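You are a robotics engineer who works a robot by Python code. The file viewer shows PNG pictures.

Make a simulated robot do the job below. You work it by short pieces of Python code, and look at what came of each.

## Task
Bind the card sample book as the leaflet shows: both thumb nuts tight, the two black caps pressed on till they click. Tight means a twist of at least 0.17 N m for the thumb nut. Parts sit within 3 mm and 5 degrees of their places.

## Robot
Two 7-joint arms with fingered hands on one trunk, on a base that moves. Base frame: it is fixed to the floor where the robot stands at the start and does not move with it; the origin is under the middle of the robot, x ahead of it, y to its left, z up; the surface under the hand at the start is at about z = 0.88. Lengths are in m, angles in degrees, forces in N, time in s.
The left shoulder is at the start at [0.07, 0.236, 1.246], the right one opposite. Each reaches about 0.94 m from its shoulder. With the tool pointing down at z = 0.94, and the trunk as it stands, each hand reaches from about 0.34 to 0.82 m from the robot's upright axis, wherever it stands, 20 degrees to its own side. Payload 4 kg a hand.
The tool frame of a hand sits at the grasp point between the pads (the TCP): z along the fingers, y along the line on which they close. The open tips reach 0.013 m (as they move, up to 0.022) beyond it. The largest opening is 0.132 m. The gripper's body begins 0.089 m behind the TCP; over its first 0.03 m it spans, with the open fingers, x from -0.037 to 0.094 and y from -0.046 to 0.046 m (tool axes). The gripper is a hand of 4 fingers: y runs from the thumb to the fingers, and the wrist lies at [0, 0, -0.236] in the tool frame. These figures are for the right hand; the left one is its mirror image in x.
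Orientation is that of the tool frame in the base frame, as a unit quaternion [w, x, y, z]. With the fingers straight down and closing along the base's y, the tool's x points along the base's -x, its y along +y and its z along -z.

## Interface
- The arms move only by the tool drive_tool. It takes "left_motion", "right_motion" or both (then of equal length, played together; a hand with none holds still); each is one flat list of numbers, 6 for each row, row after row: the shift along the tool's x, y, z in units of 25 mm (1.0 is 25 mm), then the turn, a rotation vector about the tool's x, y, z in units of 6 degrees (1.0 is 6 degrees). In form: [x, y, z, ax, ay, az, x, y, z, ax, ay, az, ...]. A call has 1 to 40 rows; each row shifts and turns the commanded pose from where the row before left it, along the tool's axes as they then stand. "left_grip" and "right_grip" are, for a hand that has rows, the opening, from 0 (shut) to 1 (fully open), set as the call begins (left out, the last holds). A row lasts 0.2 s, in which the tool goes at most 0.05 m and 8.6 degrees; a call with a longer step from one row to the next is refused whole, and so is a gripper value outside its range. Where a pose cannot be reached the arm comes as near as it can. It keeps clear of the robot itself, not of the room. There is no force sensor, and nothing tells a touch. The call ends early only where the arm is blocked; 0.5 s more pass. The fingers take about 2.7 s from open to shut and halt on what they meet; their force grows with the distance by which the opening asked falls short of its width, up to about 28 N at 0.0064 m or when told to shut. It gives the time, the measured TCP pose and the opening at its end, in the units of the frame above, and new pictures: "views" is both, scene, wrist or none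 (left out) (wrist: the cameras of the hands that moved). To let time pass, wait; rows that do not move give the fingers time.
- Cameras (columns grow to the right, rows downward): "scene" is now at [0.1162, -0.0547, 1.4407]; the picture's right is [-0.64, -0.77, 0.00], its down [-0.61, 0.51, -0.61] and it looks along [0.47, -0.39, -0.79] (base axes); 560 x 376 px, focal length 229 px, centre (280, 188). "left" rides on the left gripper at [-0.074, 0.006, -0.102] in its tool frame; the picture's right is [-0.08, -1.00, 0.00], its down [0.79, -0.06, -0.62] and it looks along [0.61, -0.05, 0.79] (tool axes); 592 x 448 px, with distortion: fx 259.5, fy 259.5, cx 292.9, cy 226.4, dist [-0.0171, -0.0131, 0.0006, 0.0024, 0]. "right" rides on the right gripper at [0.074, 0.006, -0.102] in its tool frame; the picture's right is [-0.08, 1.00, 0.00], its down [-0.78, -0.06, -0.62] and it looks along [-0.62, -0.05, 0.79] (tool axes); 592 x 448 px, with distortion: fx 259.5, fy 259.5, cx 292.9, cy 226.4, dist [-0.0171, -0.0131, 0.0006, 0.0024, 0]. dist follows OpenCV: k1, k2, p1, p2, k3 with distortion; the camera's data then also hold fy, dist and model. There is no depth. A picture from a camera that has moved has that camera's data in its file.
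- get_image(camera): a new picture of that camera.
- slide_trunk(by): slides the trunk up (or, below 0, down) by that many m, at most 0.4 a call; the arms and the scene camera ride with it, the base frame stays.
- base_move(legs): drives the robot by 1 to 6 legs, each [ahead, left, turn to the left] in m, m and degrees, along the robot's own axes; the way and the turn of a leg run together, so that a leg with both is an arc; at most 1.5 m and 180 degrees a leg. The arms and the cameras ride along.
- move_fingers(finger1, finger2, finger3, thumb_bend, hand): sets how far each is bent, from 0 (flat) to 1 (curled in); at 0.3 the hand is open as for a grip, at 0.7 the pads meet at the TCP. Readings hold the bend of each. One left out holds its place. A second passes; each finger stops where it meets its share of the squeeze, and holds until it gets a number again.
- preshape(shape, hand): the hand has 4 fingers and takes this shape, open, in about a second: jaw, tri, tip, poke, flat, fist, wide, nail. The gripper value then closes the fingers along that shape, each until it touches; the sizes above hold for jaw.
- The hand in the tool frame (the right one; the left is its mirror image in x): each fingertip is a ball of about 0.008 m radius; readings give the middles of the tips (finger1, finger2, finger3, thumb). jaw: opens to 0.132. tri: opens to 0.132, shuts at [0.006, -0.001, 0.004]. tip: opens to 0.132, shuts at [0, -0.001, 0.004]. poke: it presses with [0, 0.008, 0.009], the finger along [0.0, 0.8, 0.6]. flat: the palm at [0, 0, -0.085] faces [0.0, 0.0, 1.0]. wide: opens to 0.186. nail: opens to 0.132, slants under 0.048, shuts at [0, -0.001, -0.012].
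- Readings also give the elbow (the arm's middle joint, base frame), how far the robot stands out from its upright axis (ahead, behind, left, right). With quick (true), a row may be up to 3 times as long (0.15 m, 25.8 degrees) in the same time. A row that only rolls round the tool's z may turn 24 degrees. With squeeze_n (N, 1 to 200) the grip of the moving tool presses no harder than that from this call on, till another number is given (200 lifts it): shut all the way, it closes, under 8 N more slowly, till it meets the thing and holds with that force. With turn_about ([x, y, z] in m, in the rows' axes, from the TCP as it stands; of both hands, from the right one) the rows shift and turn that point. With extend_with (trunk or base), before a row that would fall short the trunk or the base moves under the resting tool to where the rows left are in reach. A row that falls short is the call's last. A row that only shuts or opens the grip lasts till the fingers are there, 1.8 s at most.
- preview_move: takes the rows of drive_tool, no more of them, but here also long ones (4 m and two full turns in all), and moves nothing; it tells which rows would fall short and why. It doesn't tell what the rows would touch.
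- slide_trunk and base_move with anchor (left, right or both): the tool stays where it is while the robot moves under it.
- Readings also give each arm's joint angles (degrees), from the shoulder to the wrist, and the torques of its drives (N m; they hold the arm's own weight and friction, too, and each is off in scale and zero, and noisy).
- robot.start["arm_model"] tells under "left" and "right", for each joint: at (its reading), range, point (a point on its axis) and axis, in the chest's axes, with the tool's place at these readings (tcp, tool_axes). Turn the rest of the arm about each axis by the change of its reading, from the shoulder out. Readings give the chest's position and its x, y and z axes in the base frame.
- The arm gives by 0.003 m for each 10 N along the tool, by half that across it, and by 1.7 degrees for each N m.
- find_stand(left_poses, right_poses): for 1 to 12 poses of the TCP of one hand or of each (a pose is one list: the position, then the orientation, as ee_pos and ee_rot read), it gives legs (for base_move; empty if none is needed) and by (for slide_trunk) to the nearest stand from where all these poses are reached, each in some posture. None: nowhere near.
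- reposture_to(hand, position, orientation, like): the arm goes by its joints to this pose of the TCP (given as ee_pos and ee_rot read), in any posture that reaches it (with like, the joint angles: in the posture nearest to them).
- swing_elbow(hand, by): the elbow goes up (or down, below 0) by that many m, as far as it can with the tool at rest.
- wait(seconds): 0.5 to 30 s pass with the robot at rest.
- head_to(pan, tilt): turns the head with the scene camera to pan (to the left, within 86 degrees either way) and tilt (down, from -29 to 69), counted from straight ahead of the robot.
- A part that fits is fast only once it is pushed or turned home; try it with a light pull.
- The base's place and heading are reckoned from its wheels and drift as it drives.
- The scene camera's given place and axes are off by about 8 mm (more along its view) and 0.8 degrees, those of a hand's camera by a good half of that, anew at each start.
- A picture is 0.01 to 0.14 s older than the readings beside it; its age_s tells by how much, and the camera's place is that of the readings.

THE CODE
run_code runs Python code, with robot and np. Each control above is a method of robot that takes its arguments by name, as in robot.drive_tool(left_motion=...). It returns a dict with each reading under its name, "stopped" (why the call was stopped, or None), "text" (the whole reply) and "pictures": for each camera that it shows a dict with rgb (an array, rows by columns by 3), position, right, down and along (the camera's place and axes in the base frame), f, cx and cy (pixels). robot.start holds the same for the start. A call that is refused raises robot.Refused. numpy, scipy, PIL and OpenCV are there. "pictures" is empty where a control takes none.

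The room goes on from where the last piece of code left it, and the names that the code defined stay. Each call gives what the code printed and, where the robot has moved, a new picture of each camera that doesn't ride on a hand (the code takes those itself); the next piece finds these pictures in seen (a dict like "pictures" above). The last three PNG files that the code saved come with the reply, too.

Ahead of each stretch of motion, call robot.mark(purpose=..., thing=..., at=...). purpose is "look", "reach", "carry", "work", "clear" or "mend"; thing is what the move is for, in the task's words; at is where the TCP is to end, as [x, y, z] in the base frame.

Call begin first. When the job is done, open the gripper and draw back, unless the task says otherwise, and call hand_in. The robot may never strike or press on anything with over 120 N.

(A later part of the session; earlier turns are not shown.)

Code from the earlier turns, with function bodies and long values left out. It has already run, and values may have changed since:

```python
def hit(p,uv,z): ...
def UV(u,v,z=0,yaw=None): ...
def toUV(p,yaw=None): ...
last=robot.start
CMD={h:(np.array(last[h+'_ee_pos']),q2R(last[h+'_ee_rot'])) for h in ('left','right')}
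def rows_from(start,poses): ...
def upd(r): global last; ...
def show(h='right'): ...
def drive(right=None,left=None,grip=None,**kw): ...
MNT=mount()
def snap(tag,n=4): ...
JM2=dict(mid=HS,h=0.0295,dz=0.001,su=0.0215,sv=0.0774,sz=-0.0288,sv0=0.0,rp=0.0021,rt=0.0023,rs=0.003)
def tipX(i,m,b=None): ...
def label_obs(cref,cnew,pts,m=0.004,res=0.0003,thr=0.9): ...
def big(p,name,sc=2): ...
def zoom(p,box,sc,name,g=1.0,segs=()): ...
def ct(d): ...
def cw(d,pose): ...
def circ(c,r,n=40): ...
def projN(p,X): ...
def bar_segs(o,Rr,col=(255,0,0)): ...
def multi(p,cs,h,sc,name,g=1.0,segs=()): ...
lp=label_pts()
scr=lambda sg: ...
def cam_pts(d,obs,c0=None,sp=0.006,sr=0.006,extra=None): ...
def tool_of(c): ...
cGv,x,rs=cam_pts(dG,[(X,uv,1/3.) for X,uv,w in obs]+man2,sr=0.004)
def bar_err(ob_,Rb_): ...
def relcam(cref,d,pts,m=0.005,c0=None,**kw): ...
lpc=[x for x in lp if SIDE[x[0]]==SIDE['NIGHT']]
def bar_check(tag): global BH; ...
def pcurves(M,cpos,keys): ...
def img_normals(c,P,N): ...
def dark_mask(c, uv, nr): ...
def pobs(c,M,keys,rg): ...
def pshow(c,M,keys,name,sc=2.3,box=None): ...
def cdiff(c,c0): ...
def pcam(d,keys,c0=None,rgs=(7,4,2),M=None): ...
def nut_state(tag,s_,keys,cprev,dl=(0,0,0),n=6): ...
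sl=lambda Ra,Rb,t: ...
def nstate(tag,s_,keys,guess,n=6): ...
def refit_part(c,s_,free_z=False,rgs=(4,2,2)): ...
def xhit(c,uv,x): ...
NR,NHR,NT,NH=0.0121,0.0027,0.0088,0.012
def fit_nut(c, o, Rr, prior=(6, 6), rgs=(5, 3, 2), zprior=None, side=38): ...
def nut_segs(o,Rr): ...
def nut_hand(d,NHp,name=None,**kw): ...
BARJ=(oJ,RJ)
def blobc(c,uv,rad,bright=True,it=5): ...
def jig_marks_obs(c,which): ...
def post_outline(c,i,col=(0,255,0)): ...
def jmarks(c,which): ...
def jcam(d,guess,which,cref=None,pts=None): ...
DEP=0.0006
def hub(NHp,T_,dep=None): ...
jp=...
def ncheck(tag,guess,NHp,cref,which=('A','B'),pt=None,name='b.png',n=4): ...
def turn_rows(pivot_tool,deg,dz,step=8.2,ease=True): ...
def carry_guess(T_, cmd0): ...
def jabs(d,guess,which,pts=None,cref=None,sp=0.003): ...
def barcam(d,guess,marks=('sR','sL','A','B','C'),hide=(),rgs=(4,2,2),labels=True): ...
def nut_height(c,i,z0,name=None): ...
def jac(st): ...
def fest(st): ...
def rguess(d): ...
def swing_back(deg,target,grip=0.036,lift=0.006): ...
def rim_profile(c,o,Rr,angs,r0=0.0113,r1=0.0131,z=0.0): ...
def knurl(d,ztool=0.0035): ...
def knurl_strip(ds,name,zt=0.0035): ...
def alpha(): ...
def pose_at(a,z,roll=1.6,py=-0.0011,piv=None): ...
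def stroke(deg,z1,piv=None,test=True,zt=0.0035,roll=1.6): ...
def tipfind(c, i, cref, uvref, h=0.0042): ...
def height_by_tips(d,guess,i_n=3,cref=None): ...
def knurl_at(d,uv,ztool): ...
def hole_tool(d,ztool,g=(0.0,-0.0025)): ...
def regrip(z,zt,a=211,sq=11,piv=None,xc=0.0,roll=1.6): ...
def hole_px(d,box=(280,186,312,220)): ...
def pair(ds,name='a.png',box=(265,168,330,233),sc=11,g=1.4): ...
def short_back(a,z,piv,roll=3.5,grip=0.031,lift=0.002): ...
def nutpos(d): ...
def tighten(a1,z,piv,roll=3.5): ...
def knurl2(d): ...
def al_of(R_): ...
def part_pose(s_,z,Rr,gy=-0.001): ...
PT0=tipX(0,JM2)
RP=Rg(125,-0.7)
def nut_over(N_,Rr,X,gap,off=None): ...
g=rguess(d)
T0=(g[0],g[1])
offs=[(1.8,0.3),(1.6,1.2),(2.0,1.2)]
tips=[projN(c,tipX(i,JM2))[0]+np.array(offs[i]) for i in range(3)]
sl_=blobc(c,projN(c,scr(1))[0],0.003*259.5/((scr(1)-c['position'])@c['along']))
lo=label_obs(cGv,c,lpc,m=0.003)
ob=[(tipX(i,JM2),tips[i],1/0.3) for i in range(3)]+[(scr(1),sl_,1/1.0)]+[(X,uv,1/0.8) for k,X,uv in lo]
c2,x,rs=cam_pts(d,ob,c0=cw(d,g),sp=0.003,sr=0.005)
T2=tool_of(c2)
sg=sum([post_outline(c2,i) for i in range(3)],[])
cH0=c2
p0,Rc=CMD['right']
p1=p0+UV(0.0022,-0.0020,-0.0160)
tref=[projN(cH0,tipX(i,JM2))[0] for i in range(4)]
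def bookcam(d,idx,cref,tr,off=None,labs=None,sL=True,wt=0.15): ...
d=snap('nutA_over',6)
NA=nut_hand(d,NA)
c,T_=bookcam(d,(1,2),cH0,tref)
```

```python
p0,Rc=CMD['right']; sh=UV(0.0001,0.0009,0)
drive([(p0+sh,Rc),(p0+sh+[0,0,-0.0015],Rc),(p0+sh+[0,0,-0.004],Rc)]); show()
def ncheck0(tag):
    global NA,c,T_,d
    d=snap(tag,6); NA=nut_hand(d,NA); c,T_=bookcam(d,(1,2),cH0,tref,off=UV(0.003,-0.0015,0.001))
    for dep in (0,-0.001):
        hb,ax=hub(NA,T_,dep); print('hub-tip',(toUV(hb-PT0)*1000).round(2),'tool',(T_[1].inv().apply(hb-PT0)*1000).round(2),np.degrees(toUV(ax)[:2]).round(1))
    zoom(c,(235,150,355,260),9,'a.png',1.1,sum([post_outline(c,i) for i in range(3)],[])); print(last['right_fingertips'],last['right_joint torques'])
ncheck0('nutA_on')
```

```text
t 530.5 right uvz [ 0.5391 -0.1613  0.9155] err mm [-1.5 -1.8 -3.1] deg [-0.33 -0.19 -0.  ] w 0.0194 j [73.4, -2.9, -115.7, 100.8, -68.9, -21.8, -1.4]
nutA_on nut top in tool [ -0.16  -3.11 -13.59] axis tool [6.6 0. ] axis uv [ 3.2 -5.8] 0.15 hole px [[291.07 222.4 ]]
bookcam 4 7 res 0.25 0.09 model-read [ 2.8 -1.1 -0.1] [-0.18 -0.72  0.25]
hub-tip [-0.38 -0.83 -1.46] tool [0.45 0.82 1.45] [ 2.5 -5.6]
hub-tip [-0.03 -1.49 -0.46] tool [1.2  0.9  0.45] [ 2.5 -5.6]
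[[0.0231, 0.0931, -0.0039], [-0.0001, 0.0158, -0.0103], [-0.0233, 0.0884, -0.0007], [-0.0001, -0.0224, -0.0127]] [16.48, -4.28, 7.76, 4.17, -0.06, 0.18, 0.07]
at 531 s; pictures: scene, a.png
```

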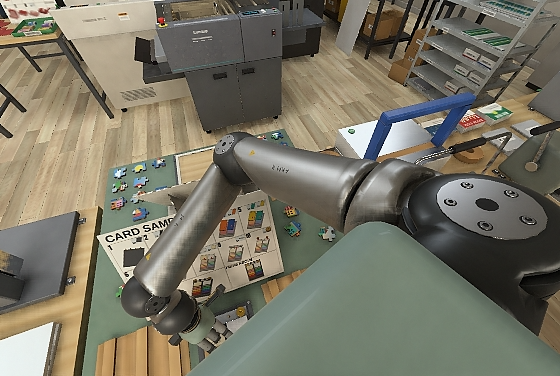

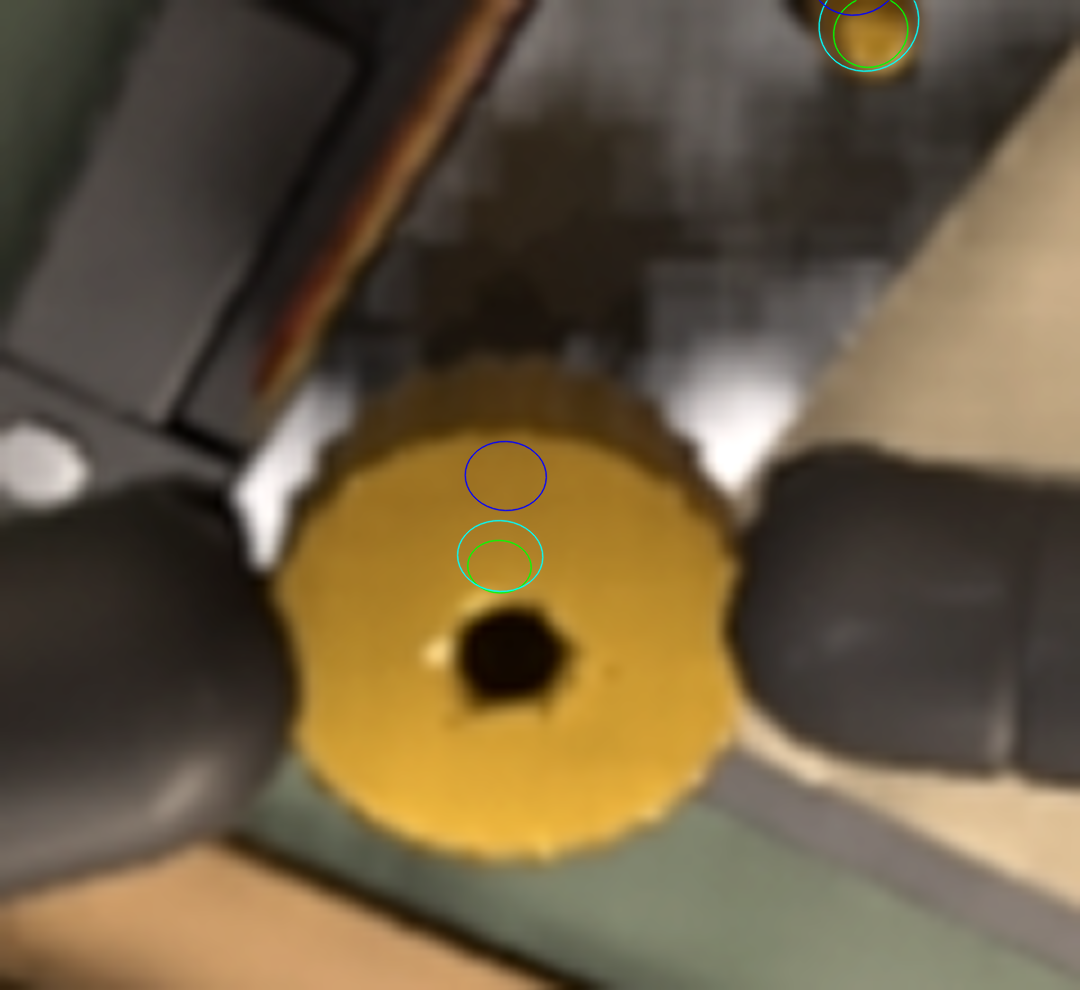

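```python
p0,Rc=CMD['right']; sh=UV(-0.0002,0.0015,0)
drive([(p0+sh,Rc)]); show(); ncheck0('nutA_on2')
```

```text
t 531.0 right uvz [ 0.5406 -0.1593  0.916 ] err mm [ 0.2 -1.2 -2.6] deg [-0.44 -0.15 -0.  ] w 0.0194 j [73.3, -3.0, -115.7, 100.4, -68.8, -21.6, -1.7]
nutA_on2 nut top in tool [ -0.24  -3.04 -13.31] axis tool [ 2.8 -0.8] axis uv [ 1.7 -2.2] 0.15 hole px [[291.24 222.15]]
bookcam 4 7 res 0.19 0.1 model-read [ 1.7 -2.4 -1.5] [-0.22 -0.73  0.24]
hub-tip [ 0.26 -0.72 -2.75] tool [0.71 0.26 2.75] [ 1. -2.]
hub-tip [ 0.61 -1.38 -1.74] tool [1.46 0.34 1.75] [ 1. -2.]
[[0.0231, 0.0931, -0.0039], [-0.0001, 0.0158, -0.0103], [-0.0233, 0.0884, -0.0007], [-0.0001, -0.0224, -0.0127]] [16.58, -4.5, 7.95, 3.9, -0.04, 0.14, 0.08]
at 531 s; pictures: scene, a.png
```

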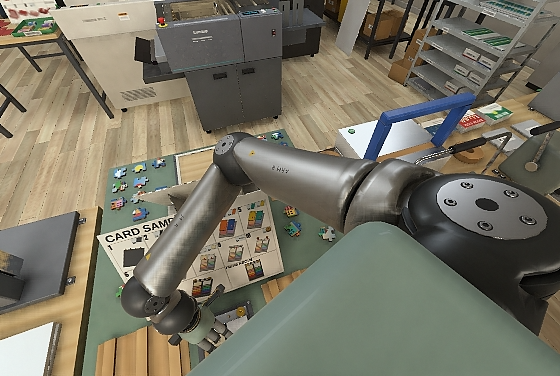

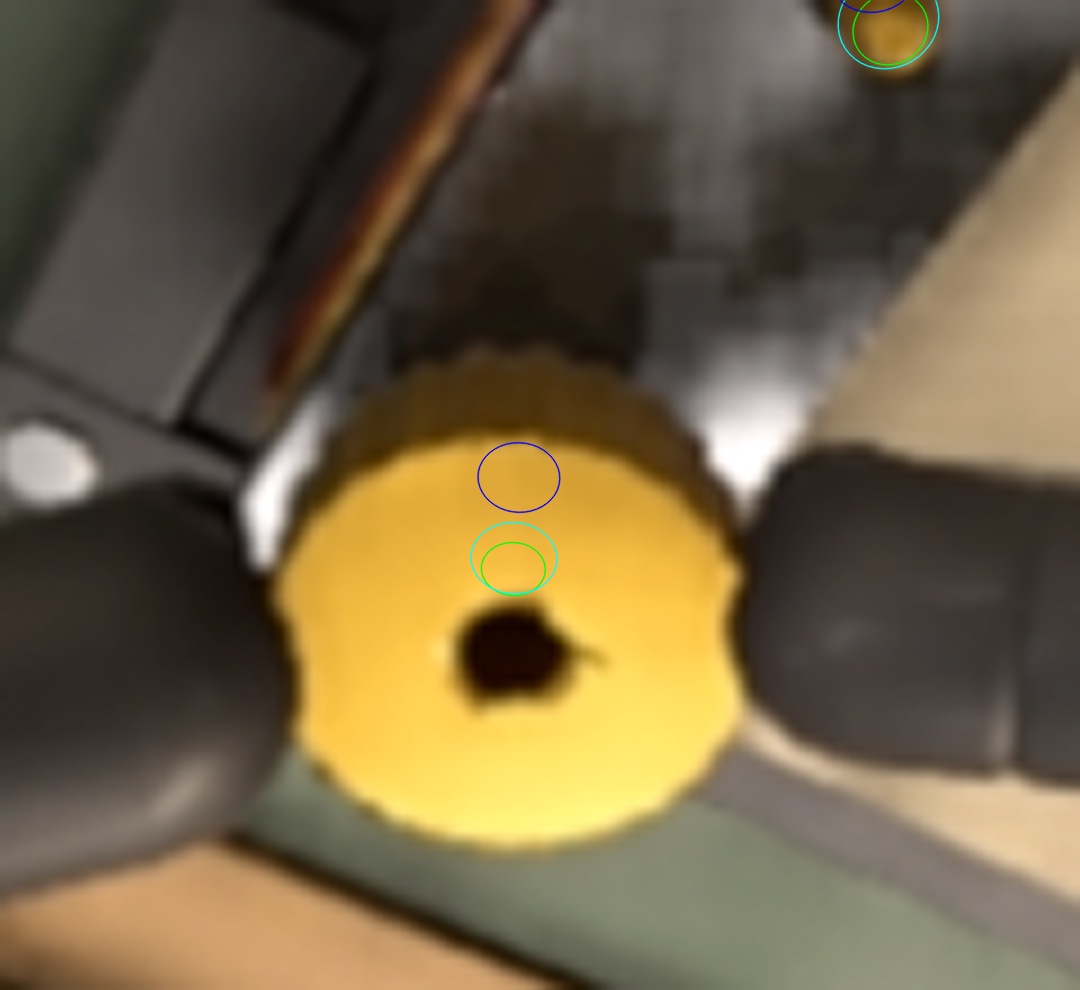

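```python
p0,Rc=CMD['right']; sh=UV(-0.0002,0.0005,0)
drive([(p0+sh+[0,0,-0.0015],Rc),(p0+sh+[0,0,-0.0033],Rc)]); show(); ncheck0('nutA_on3')
```

```text
t 531.8 right uvz [ 0.5379 -0.1572  0.9128] err mm [-2.3  0.4 -2.5] deg [-0.33 -0.19 -0.  ] w 0.0193 j [73.0, -3.3, -115.9, 99.9, -68.6, -21.7, -1.9]
nutA_on3 nut top in tool [  0.8   -2.75 -14.61] axis tool [-1.9 -0.8] axis uv [-1.   1.6] 0.15 hole px [[291.66 222.02]]
bookcam 3 6 res 0.74 0.06 model-read [ 3.8 -3.1 -0.6] [-0.05 -0.81  0.27]
hub-tip [ 0.52 -1.16 -3.78] tool [1.21 0.33 3.78] [-1.8  1.6]
hub-tip [ 0.87 -1.82 -2.78] tool [1.96 0.41 2.78] [-1.8  1.6]
[[0.0231, 0.0931, -0.0039], [-0.0001, 0.0158, -0.0103], [-0.0233, 0.0884, -0.0007], [-0.0001, -0.0224, -0.0127]] [16.87, -3.69, 8.28, 3.83, 0.16, -0.17, 0.08]
at 532 s; pictures: scene, a.png
```

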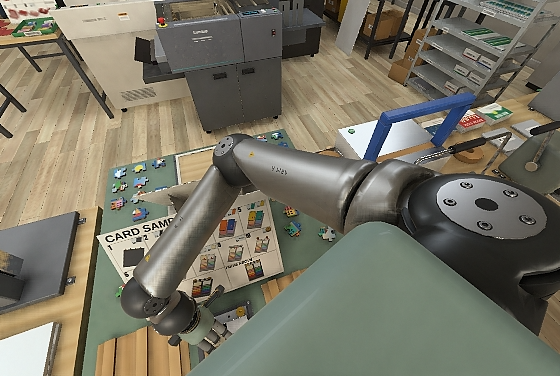

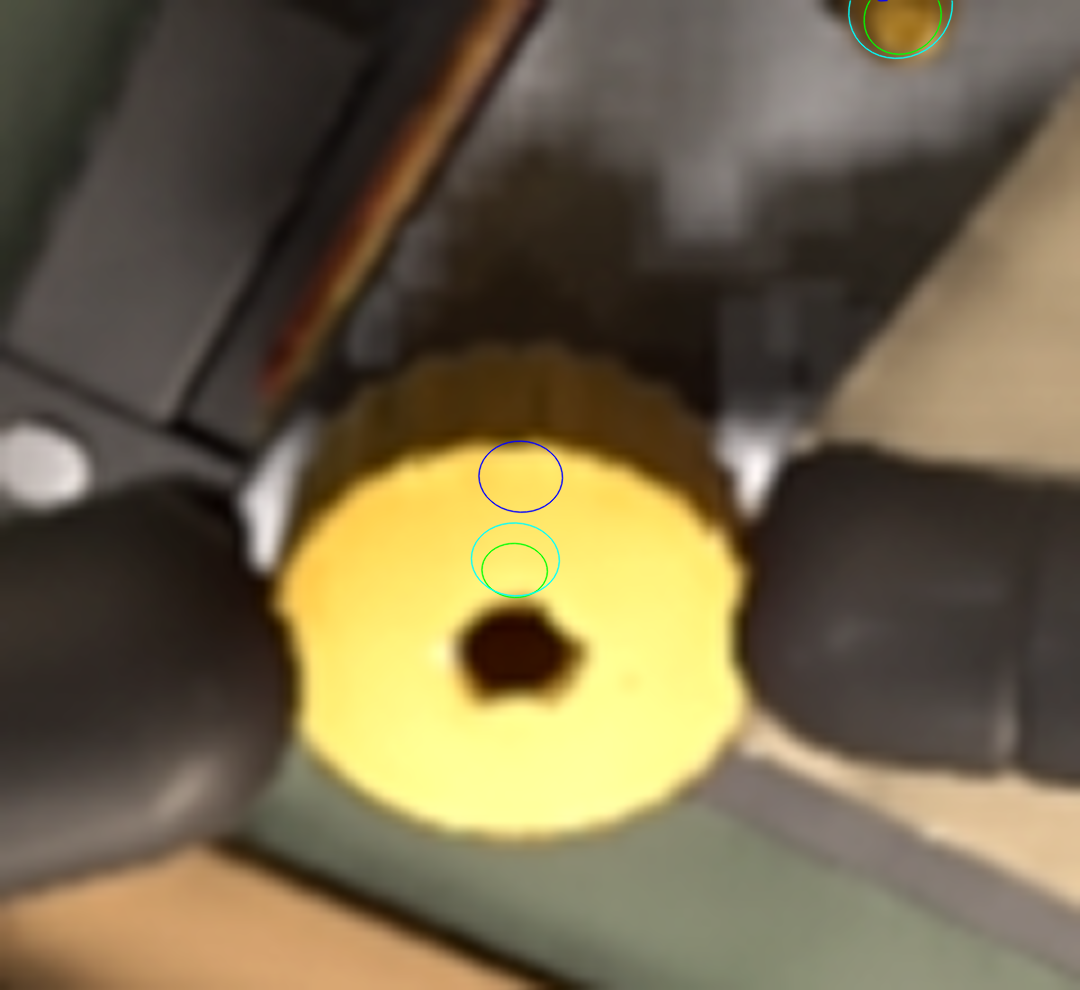

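```python
p0,Rc=CMD['right']; robot.mark(purpose='work',thing='thumb nut',at=[float(x) for x in p0+[0,0,-0.0025]])
CMD0=CMD['right']; CMD['right']=(p0+[0,0,-0.0018],Rc); ps=[CMD['right']]+turn_rows(np.array([-0.0002,-0.003,-0.008]),93,-0.0007); CMD['right']=CMD0
t=robot.preview_move(right_motion=rows_from(CMD['right'],ps))['text']; assert 'every row' in t,t
drive(ps); show(); print(last['right_fingertips'],last['right_joint torques'])
d=snap('nutA_t1',6); NA=nut_hand(d,NA); big(d['p'],'a.png',2); zoom(d['p'],(215,150,375,270),7,'b.png',1.1)
```

```text
t 535.0 right uvz [ 0.5396 -0.154   0.9097] err mm [-1.2 -0.6 -3.1] deg [-0.45  0.2   0.03] w 0.0199 j [70.6, -3.4, -113.4, 97.0, -71.2, -21.7, 88.8]
[[0.0231, 0.0931, -0.0039], [-0.0001, 0.0158, -0.0103], [-0.0233, 0.0884, -0.0007], [-0.0001, -0.0224, -0.0127]] [15.89, -4.77, 8.38, 4.16, 0.69, 0.05, 0.09]
nutA_t1 nut top in tool [  1.18  -3.21 -16.14] axis tool [-1.2  0.3] axis uv [0.5 1.5] 0.23 hole px [[290.49 223.49]]
at 535 s; pictures: scene, a.png, b.png
```

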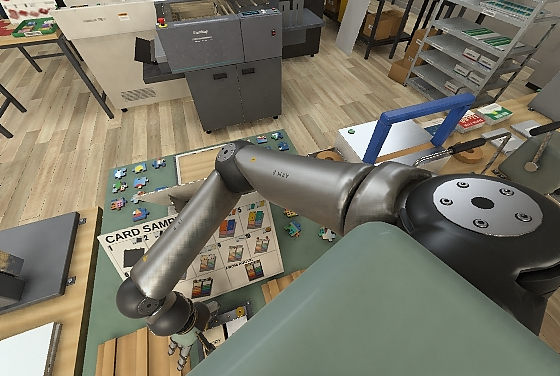

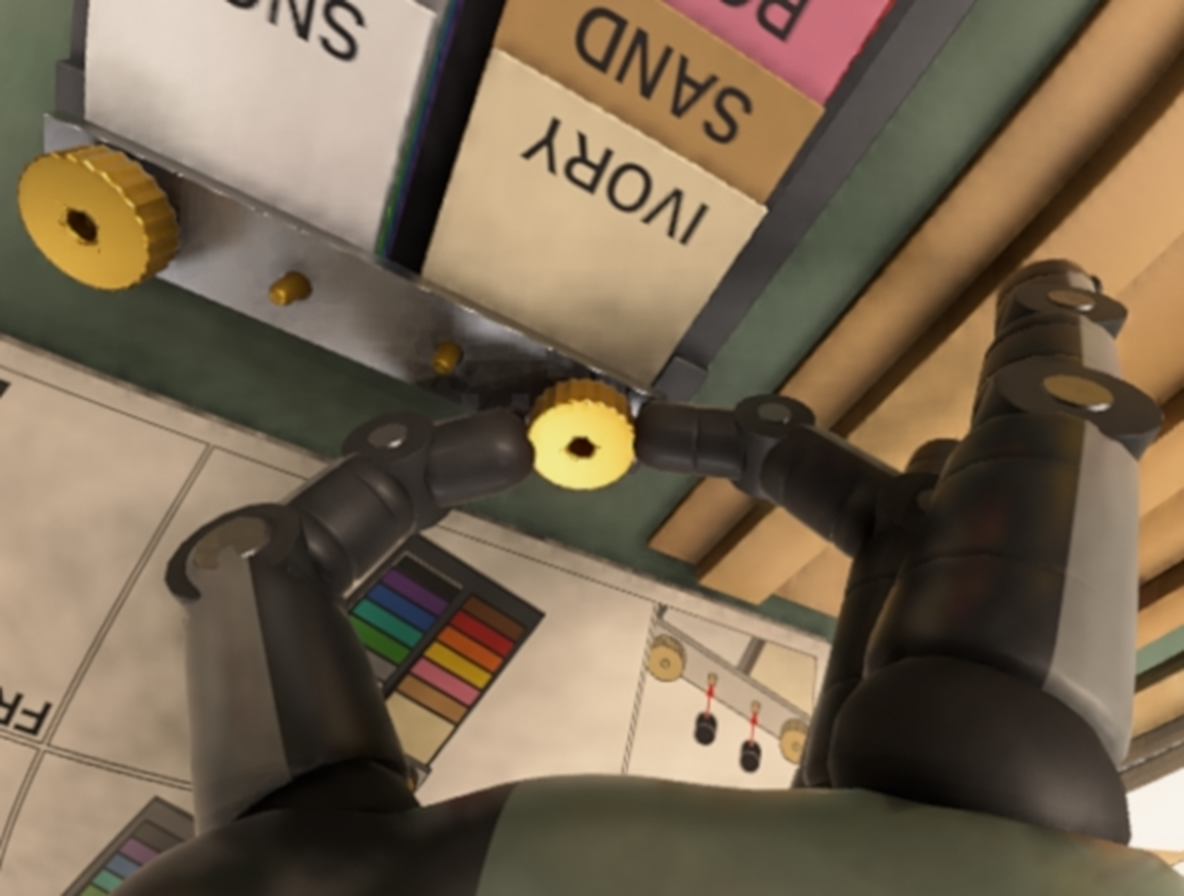

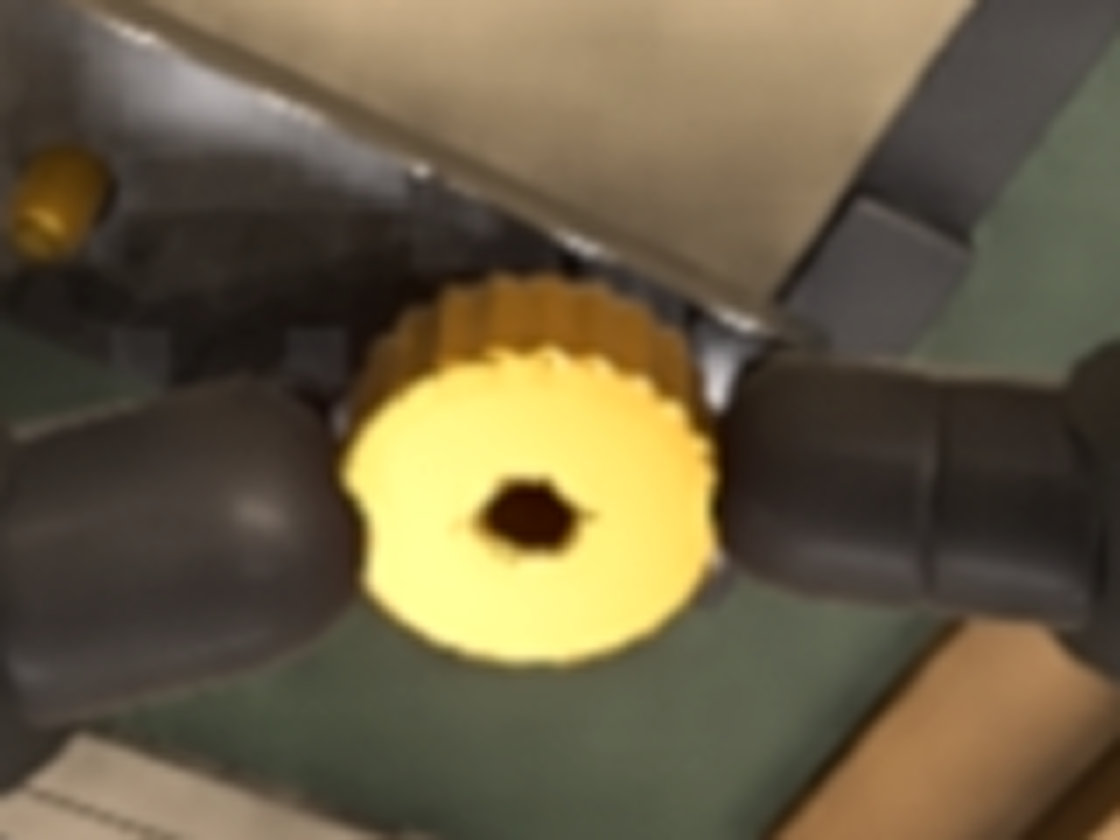

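```python
CMD['right']=(CMD['right'][0]+[0,0,-0.003],CMD['right'][1])
PIV0=UV(0.5425,-0.1562,0)
p0,Rc=CMD['right']
drive([(p0,Rc),(p0,Rc),(p0+[0,0,0.002],Rc),(p0+[0,0,0.010],Rc),(p0+[0,0,0.020],Rc),(p0+[0,0,0.027],Rc)],None,0.032/0.132); show()
d=snap('nutA_rel',6); zoom(d['p'],(170,90,390,250),5,'b.png',1.1)
```

```text
t 537.6 right uvz [ 0.5391 -0.154   0.9361] err mm [-1.7 -0.6 -0.7] deg [-0.24  0.28  0.39] w 0.0326 j [75.9, -4.0, -114.0, 101.6, -71.0, -18.1, 93.3]
at 538 s; pictures: scene, b.png
```

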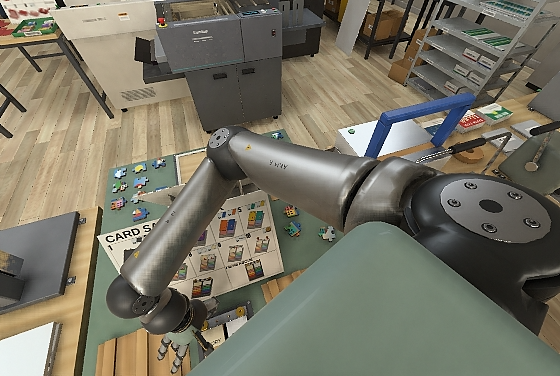

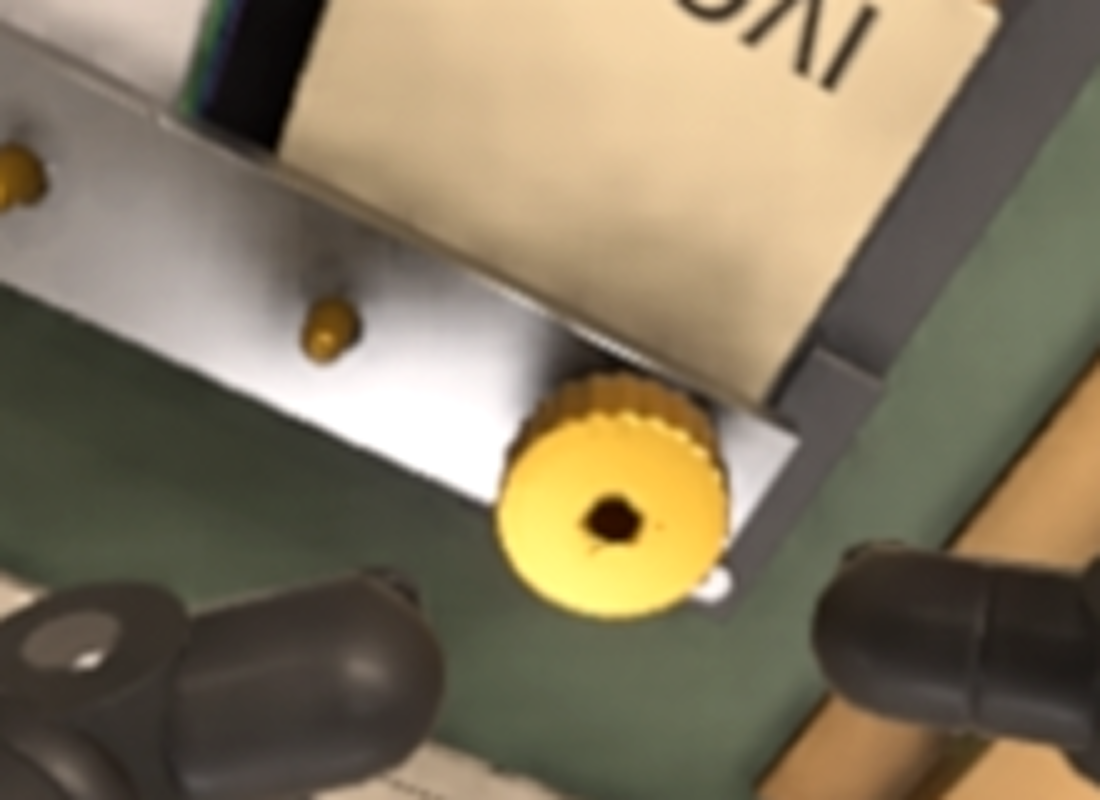

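```python
upd(robot.preshape(shape='tip',hand='right'))
swing_back(179,pose_at(211,0.9335,roll=3,piv=PIV0),grip=0.034,lift=0.005)
d=snap('nutA_open',6); big(d['p'],'a.png',2); print(last['right_fingertips'])
```

```text
t 543.6 right uvz [ 0.5426 -0.1564  0.933 ] err mm [-0.4  0.6 -0.5] deg [-0.39  0.   -0.12] w 0.0345 j [82.7, -9.8, -122.2, 101.0, -64.1, -12.1, -80.8]
[[0.0225, 0.1008, -0.0108], [-0.0003, 0.0252, 0.005], [-0.0234, 0.0999, -0.0097], [0.0009, -0.0277, 0.0033]]
at 544 s; pictures: scene, a.png
```

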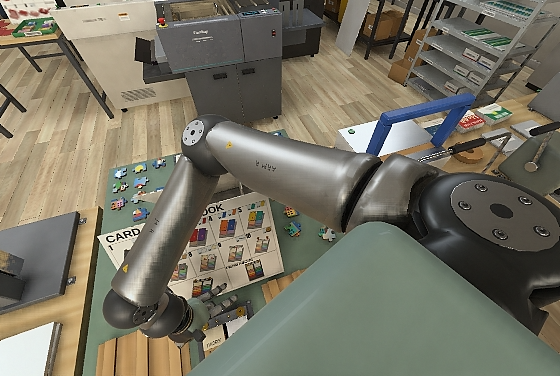

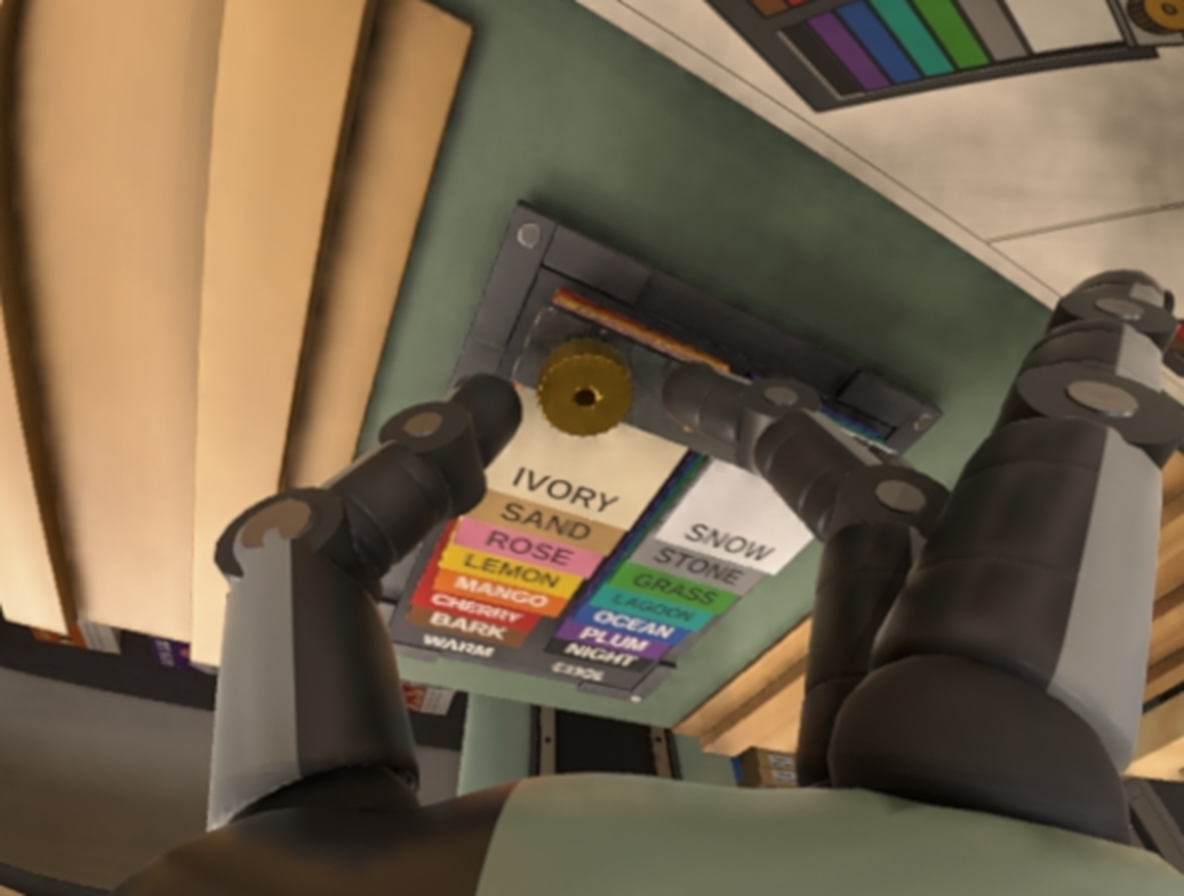

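```python
g=(np.array(last['right_ee_pos'])+UV(0.003,-0.002,-0.001),CMD['right'][1]); c0=cw(d,g); c=c0
for it in range(3):
    ob=[(X,uv,1/0.5) for k,X,uv in label_obs(cGv,c,lpc,m=0.003,thr=0.8)]+[(X,uv,1/0.5) for k,X,uv in label_obs(cH0,c,[q for q in lp if q[0] in('IVORY','SAND','ROSE')],m=0.003,thr=0.8)]
    X=scr(1); ob.append((X,blobc(c,projN(c,X)[0],0.003*259.5/((X-c['position'])@c['along'])),1/0.5))
    c,x,rs=cam_pts(d,ob,c0=c0,sp=0.002,sr=0.005)
T_=tool_of(c); print(len(ob),np.abs(rs).max().round(2),(toUV(T_[0]-np.array(last['right_ee_pos']))*1000).round(1))
def top_over(c,i):
    t=tipX(i,JM2); uv=blobc(c,projN(c,t+[0,0,0.004])[0],4.3); zs=np.linspace(-0.003,0.010,261)
    dd=np.linalg.norm(projN(c,t+np.outer(zs,[0,0,1]))-uv,axis=1); return zs[dd.argmin()],dd.min(),uv
h,ms,uv=top_over(c,0); print('top over tip',h*1000,ms,uv,'in tool',(hit(ct(d),uv,T_[0][2]-PT0[2]-0.0058)*1000).round(1)); cA0=c
zoom(c,(235,130,375,250),8,'b.png',1.5,bar_segs(*BARJ)+[(circ(PT0+[0,0,h],0.012),(0,255,0))])
```

```text
20 0.59 [ 3.4 -3.3 -1. ]
top over tip 5.1 1.2604751673861356 [291.8423 198.4947] in tool [-0.8 -3.1  7.6]
at 544 s; pictures: b.png
```

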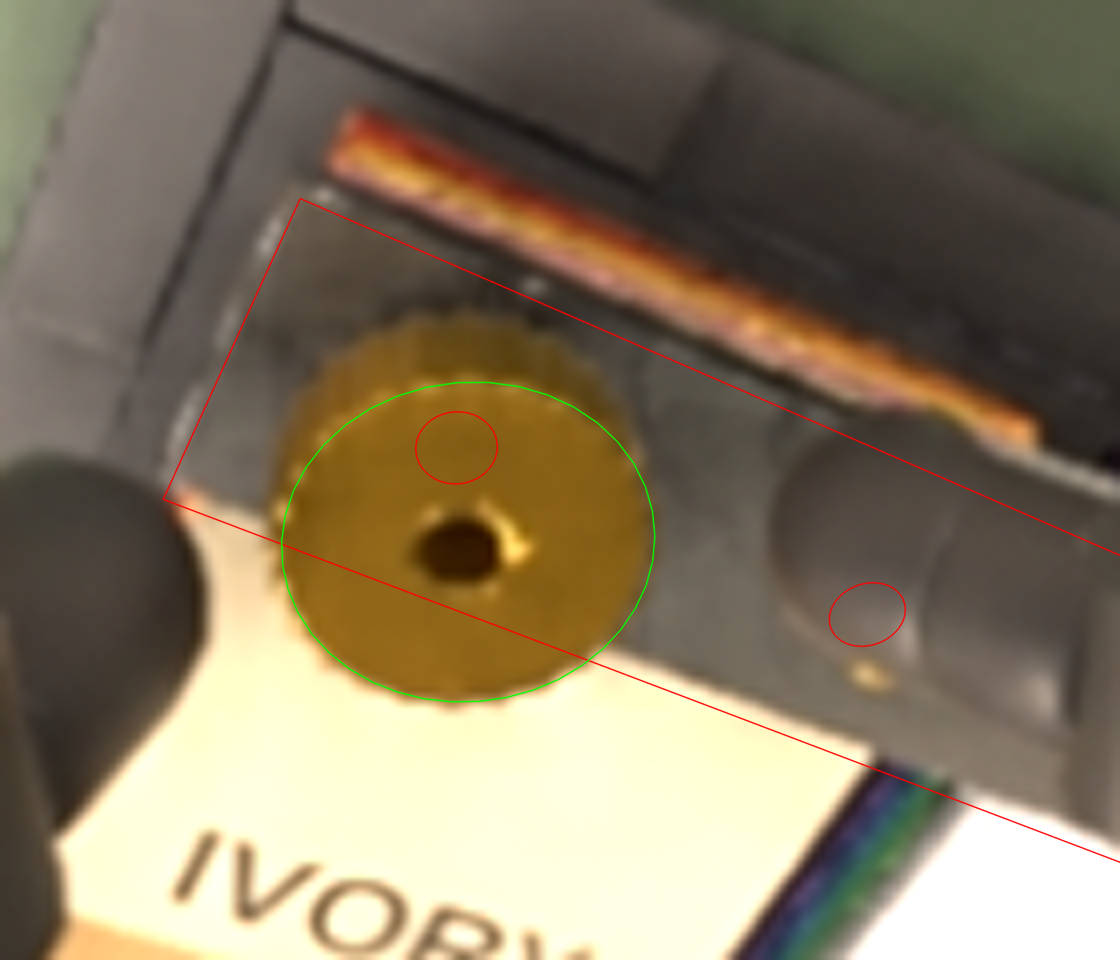

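```python
PIV0=UV(0.5418,-0.1557,0)
d=regrip(0.9272,0.002,sq=11,piv=PIV0,roll=3); zoom(d['p'],(200,130,400,260),6,'c.png',1.4)
def long_stroke(a1,z1,piv,roll=3):
    a0=alpha()%360; a0=a0-360 if a0>270 else a0; z0=CMD['right'][0][2]; dd=a0-a1
    n=int(np.ceil(dd/8.3))+1; w=np.ones(n); w[0]=w[-1]=0.5; ts=np.cumsum(w)/w.sum()
    ps=[pose_at(a0-dd*t,z0+(z1-z0)*t,roll=roll,piv=piv) for t in ts]
    t=robot.preview_move(right_motion=rows_from(CMD['right'],ps))['text']; assert 'every row' in t,t
    drive(ps); show(); print(last['right_joint torques'],last['right_fingertips']); d=snap('nutA_turn',4)
    zoom(d['p'],(200,130,400,260),6,'b.png',1.2); return d
d=long_stroke(88,0.9270,PIV0)
```

```text
t 545.9 right uvz [ 0.5393 -0.1561  0.9271] err mm [-2.9  0.4 -0.1] deg [-0.44  0.11 -0.12] w 0.02 j [82.0, -10.2, -122.7, 100.1, -63.6, -12.5, -81.1]
(array([ 0.0004, -0.0016,  0.002 ]), array([294.5843, 202.2404]))
[17.51, -3.48, 8.26, 3.07, -0.16, 0.06, 0.14] [0.8722 0.6812 3.5733] [[0.0227, 0.0908, -0.0035], [-0.0001, 0.0172, 0.005], [-0.0225, 0.0925, -0.0045], [0.0004, -0.0195, 0.0035]]
t 549.5 right uvz [ 0.54   -0.1568  0.9256] err mm [-0.9 -1.1 -1.4] deg [-0.36 -0.09 -0.05] w 0.0193 j [72.5, -0.6, -111.8, 100.0, -70.2, -18.5, 32.1]
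[16.02, -3.47, 7.86, 4.26, -0.26, 0.43, 0.16] [[0.0233, 0.0787, 0.0033], [-0.0001, 0.0172, 0.005], [-0.0236, 0.0796, 0.0029], [0.0004, -0.0195, 0.0035]]
at 549 s; pictures: scene, c.png, b.png
```

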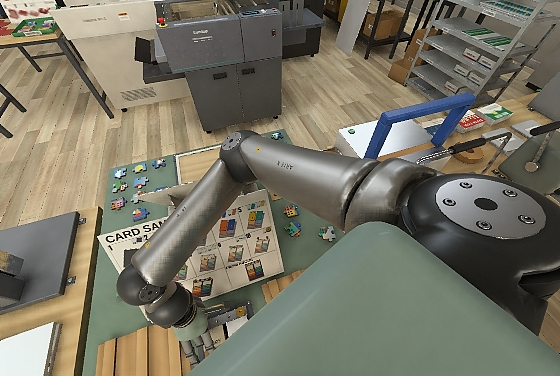

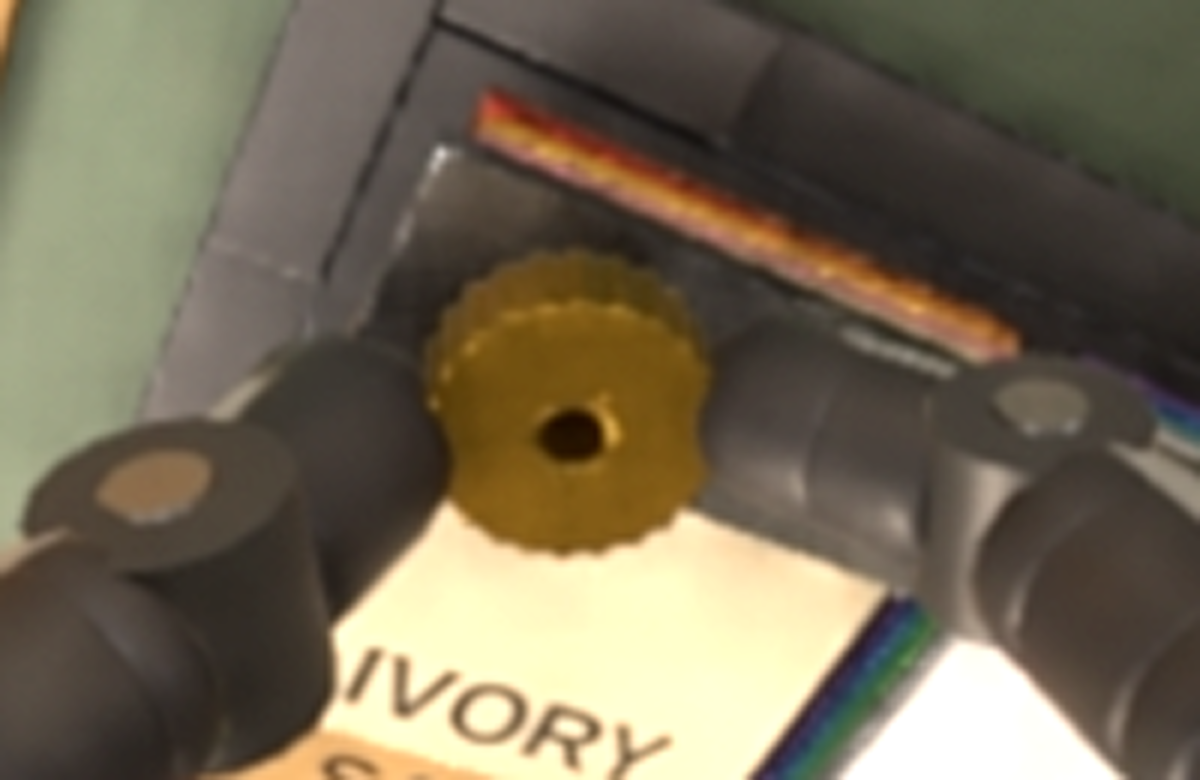

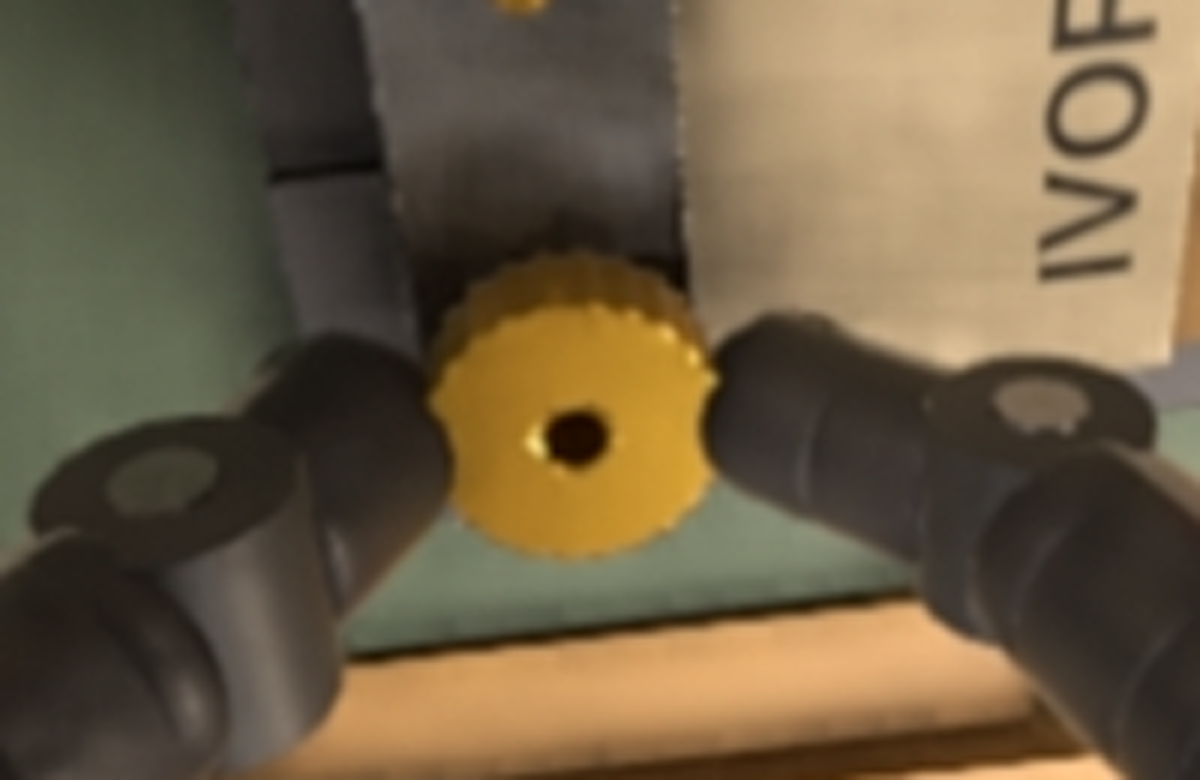

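```python
d=long_stroke(-33,0.9272,PIV0); big(d['p'],'c.png',1.5)
def hcheck():
    global d,c,T_
    d=snap('nutA_open',5); g=(np.array(last['right_ee_pos'])+UV(0.0034,-0.003,-0.001),CMD['right'][1]); c0=cw(d,g); c=c0
    for it in range(3):
        ob=[(X,uv,1/0.3) for k,X,uv in label_obs(cA0,c,lp,m=0.003)]
        c,x,rs=cam_pts(d,ob,c0=c0,sp=0.002,sr=0.005)
    T_=tool_of(c); h,ms,uv=top_over(c,0)
    print(len(ob),np.abs(rs).max().round(2),'model-read',(toUV(T_[0]-np.array(last['right_ee_pos']))*1000).round(1),'top over tip %.2f miss %.2f'%(h*1000,ms),'in tool',(hit(ct(d),uv,T_[0][2]-PT0[2]-h)*1000).round(1))
    zoom(c,(200,110,400,260),5,'a.png',1.4)
```

```text
t 553.1 right uvz [ 0.5404 -0.1546  0.9259] err mm [-1.9  0.3 -1.3] deg [-0.26 -0.06 -0.29] w 0.0187 j [69.4, -0.1, -110.0, 102.4, -73.9, -27.3, 155.6]
[16.26, -4.72, 9.12, 4.9, 0.53, 0.05, 0.07] [[0.0233, 0.0787, 0.0033], [-0.0001, 0.0172, 0.005], [-0.0236, 0.0796, 0.0029], [0.0001, -0.0197, 0.0037]]
at 553 s; pictures: scene, b.png, c.png
```

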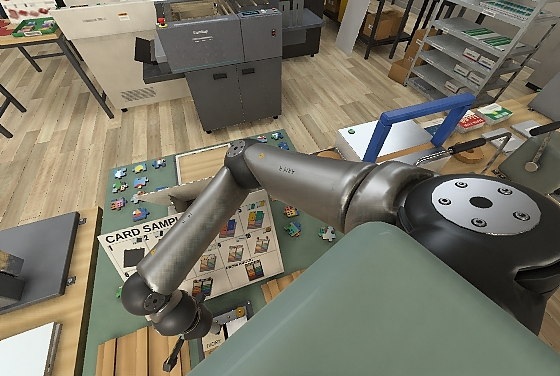

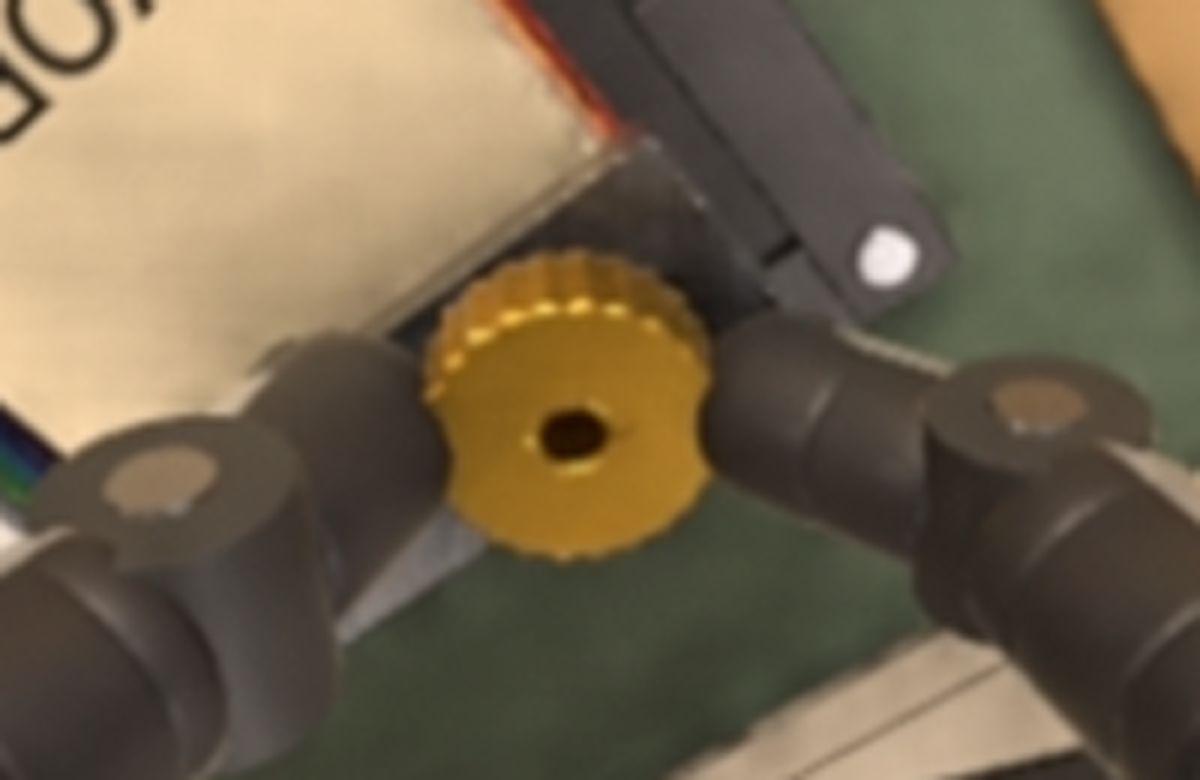

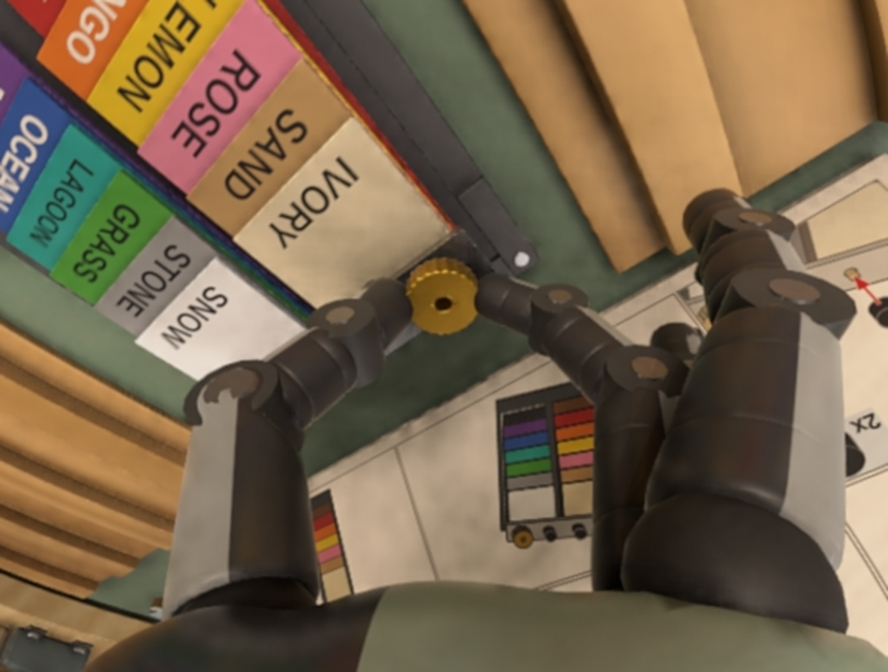

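```python
swing_back(244,pose_at(211,0.9325,roll=3,piv=PIV0),grip=0.032,lift=0.006); hcheck()
```

```text
t 557.6 right uvz [ 0.5398 -0.1553  0.9313] err mm [-2.5  1.2 -1.2] deg [-0.14 -0.02 -0.  ] w 0.0302 j [83.0, -10.1, -122.7, 100.9, -63.3, -12.1, -80.7]
42 0.18 model-read [ 6.3 -3.3 -0.2] top over tip 4.55 miss 1.34 in tool [-1.9 -2.2  7.9]
at 558 s; pictures: scene, a.png
```

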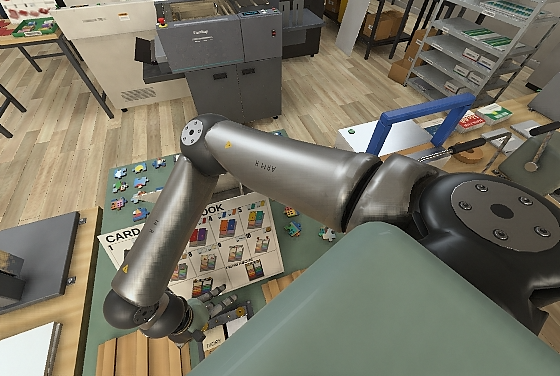

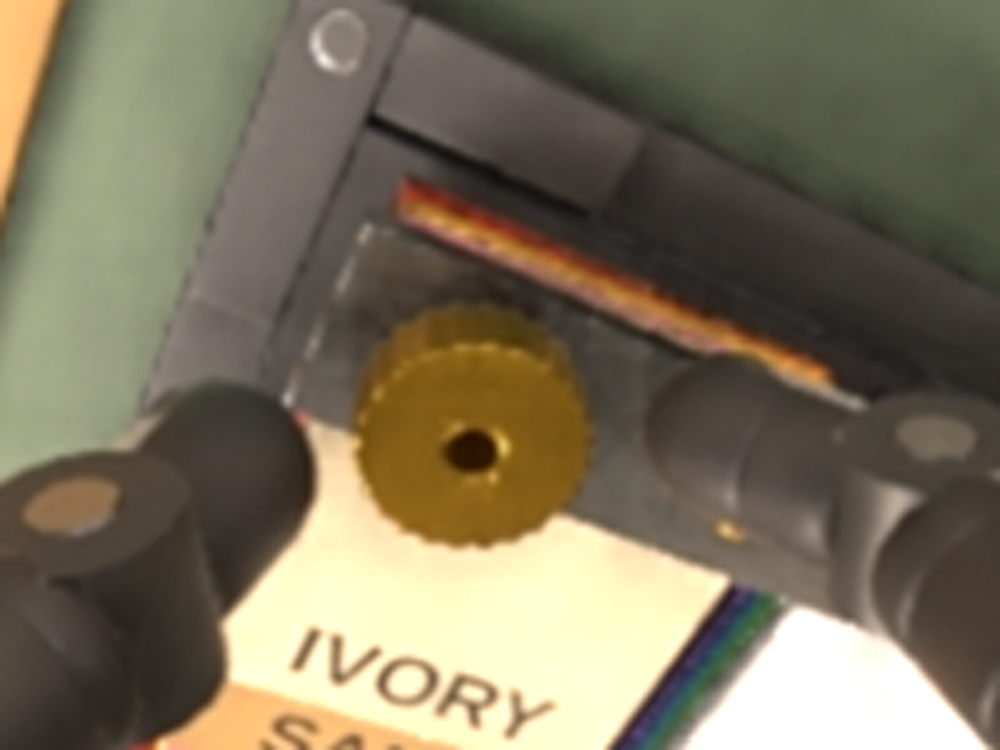

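```python
def cycle(z,z1,xc=0.0,sq=11,back=True):
    d=regrip(z,0.002,sq=sq,piv=PIV0,roll=3,xc=xc); zoom(d['p'],(200,130,400,260),5,'c.png',1.4)
    uv=hole_tool(d,0.002)[1]
    assert abs(uv[1]-202.5)<4.5 and 0.0175<last['right_gripper_width']<0.024,(uv,)
    d=long_stroke(-33,z1,PIV0); print(hole_px(d))
    if back: swing_back(244,pose_at(211,0.9320,roll=3,piv=PIV0),grip=0.032,lift=0.006); hcheck()
cycle(0.9270,0.9270,xc=-0.0008)
```

```text
t 559.8 right uvz [ 0.5409 -0.1568  0.9251] err mm [-0.7  0.1 -1.9] deg [-0.29  0.05 -0.12] w 0.0187 j [82.3, -10.3, -123.3, 100.3, -62.9, -12.4, -80.9]
(array([-0.0003, -0.0022,  0.002 ]), array([293.3152, 203.5131]))
[17.38, -2.49, 7.71, 3.03, -0.39, 0.13, 0.1] [ 1.291  -0.1109  2.7863] [[0.0227, 0.0895, -0.0009], [-0.0004, 0.0158, 0.0046], [-0.023, 0.0901, -0.0028], [0.0003, -0.0199, 0.0033]]
t 566.4 right uvz [ 0.5414 -0.1555  0.9246] err mm [-0.9 -0.6 -2.4] deg [-0.38 -0.05  0.07] w 0.0192 j [69.6, -0.4, -110.1, 102.1, -73.9, -26.8, 155.4]
[16.71, -5.19, 8.89, 4.59, 0.44, -0.09, 0.12] [[0.0229, 0.0883, -0.0014], [0.0007, 0.0168, 0.0047], [-0.0231, 0.0781, 0.0042], [0.0, -0.0194, 0.0038]]
[295.1647 203.1647]
t 570.9 right uvz [ 0.5394 -0.1569  0.9316] err mm [-2.9 -0.4 -0.4] deg [-0.25 -0.05  0.11] w 0.0305 j [82.7, -10.0, -122.7, 100.9, -63.3, -12.4, -80.9]
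42 0.25 model-read [ 4.6 -2.1 -0.2] top over tip 4.00 miss 1.16 in tool [ 0.1 -1.5  8.8]
at 571 s; pictures: scene, c.png, b.png, a.png
```

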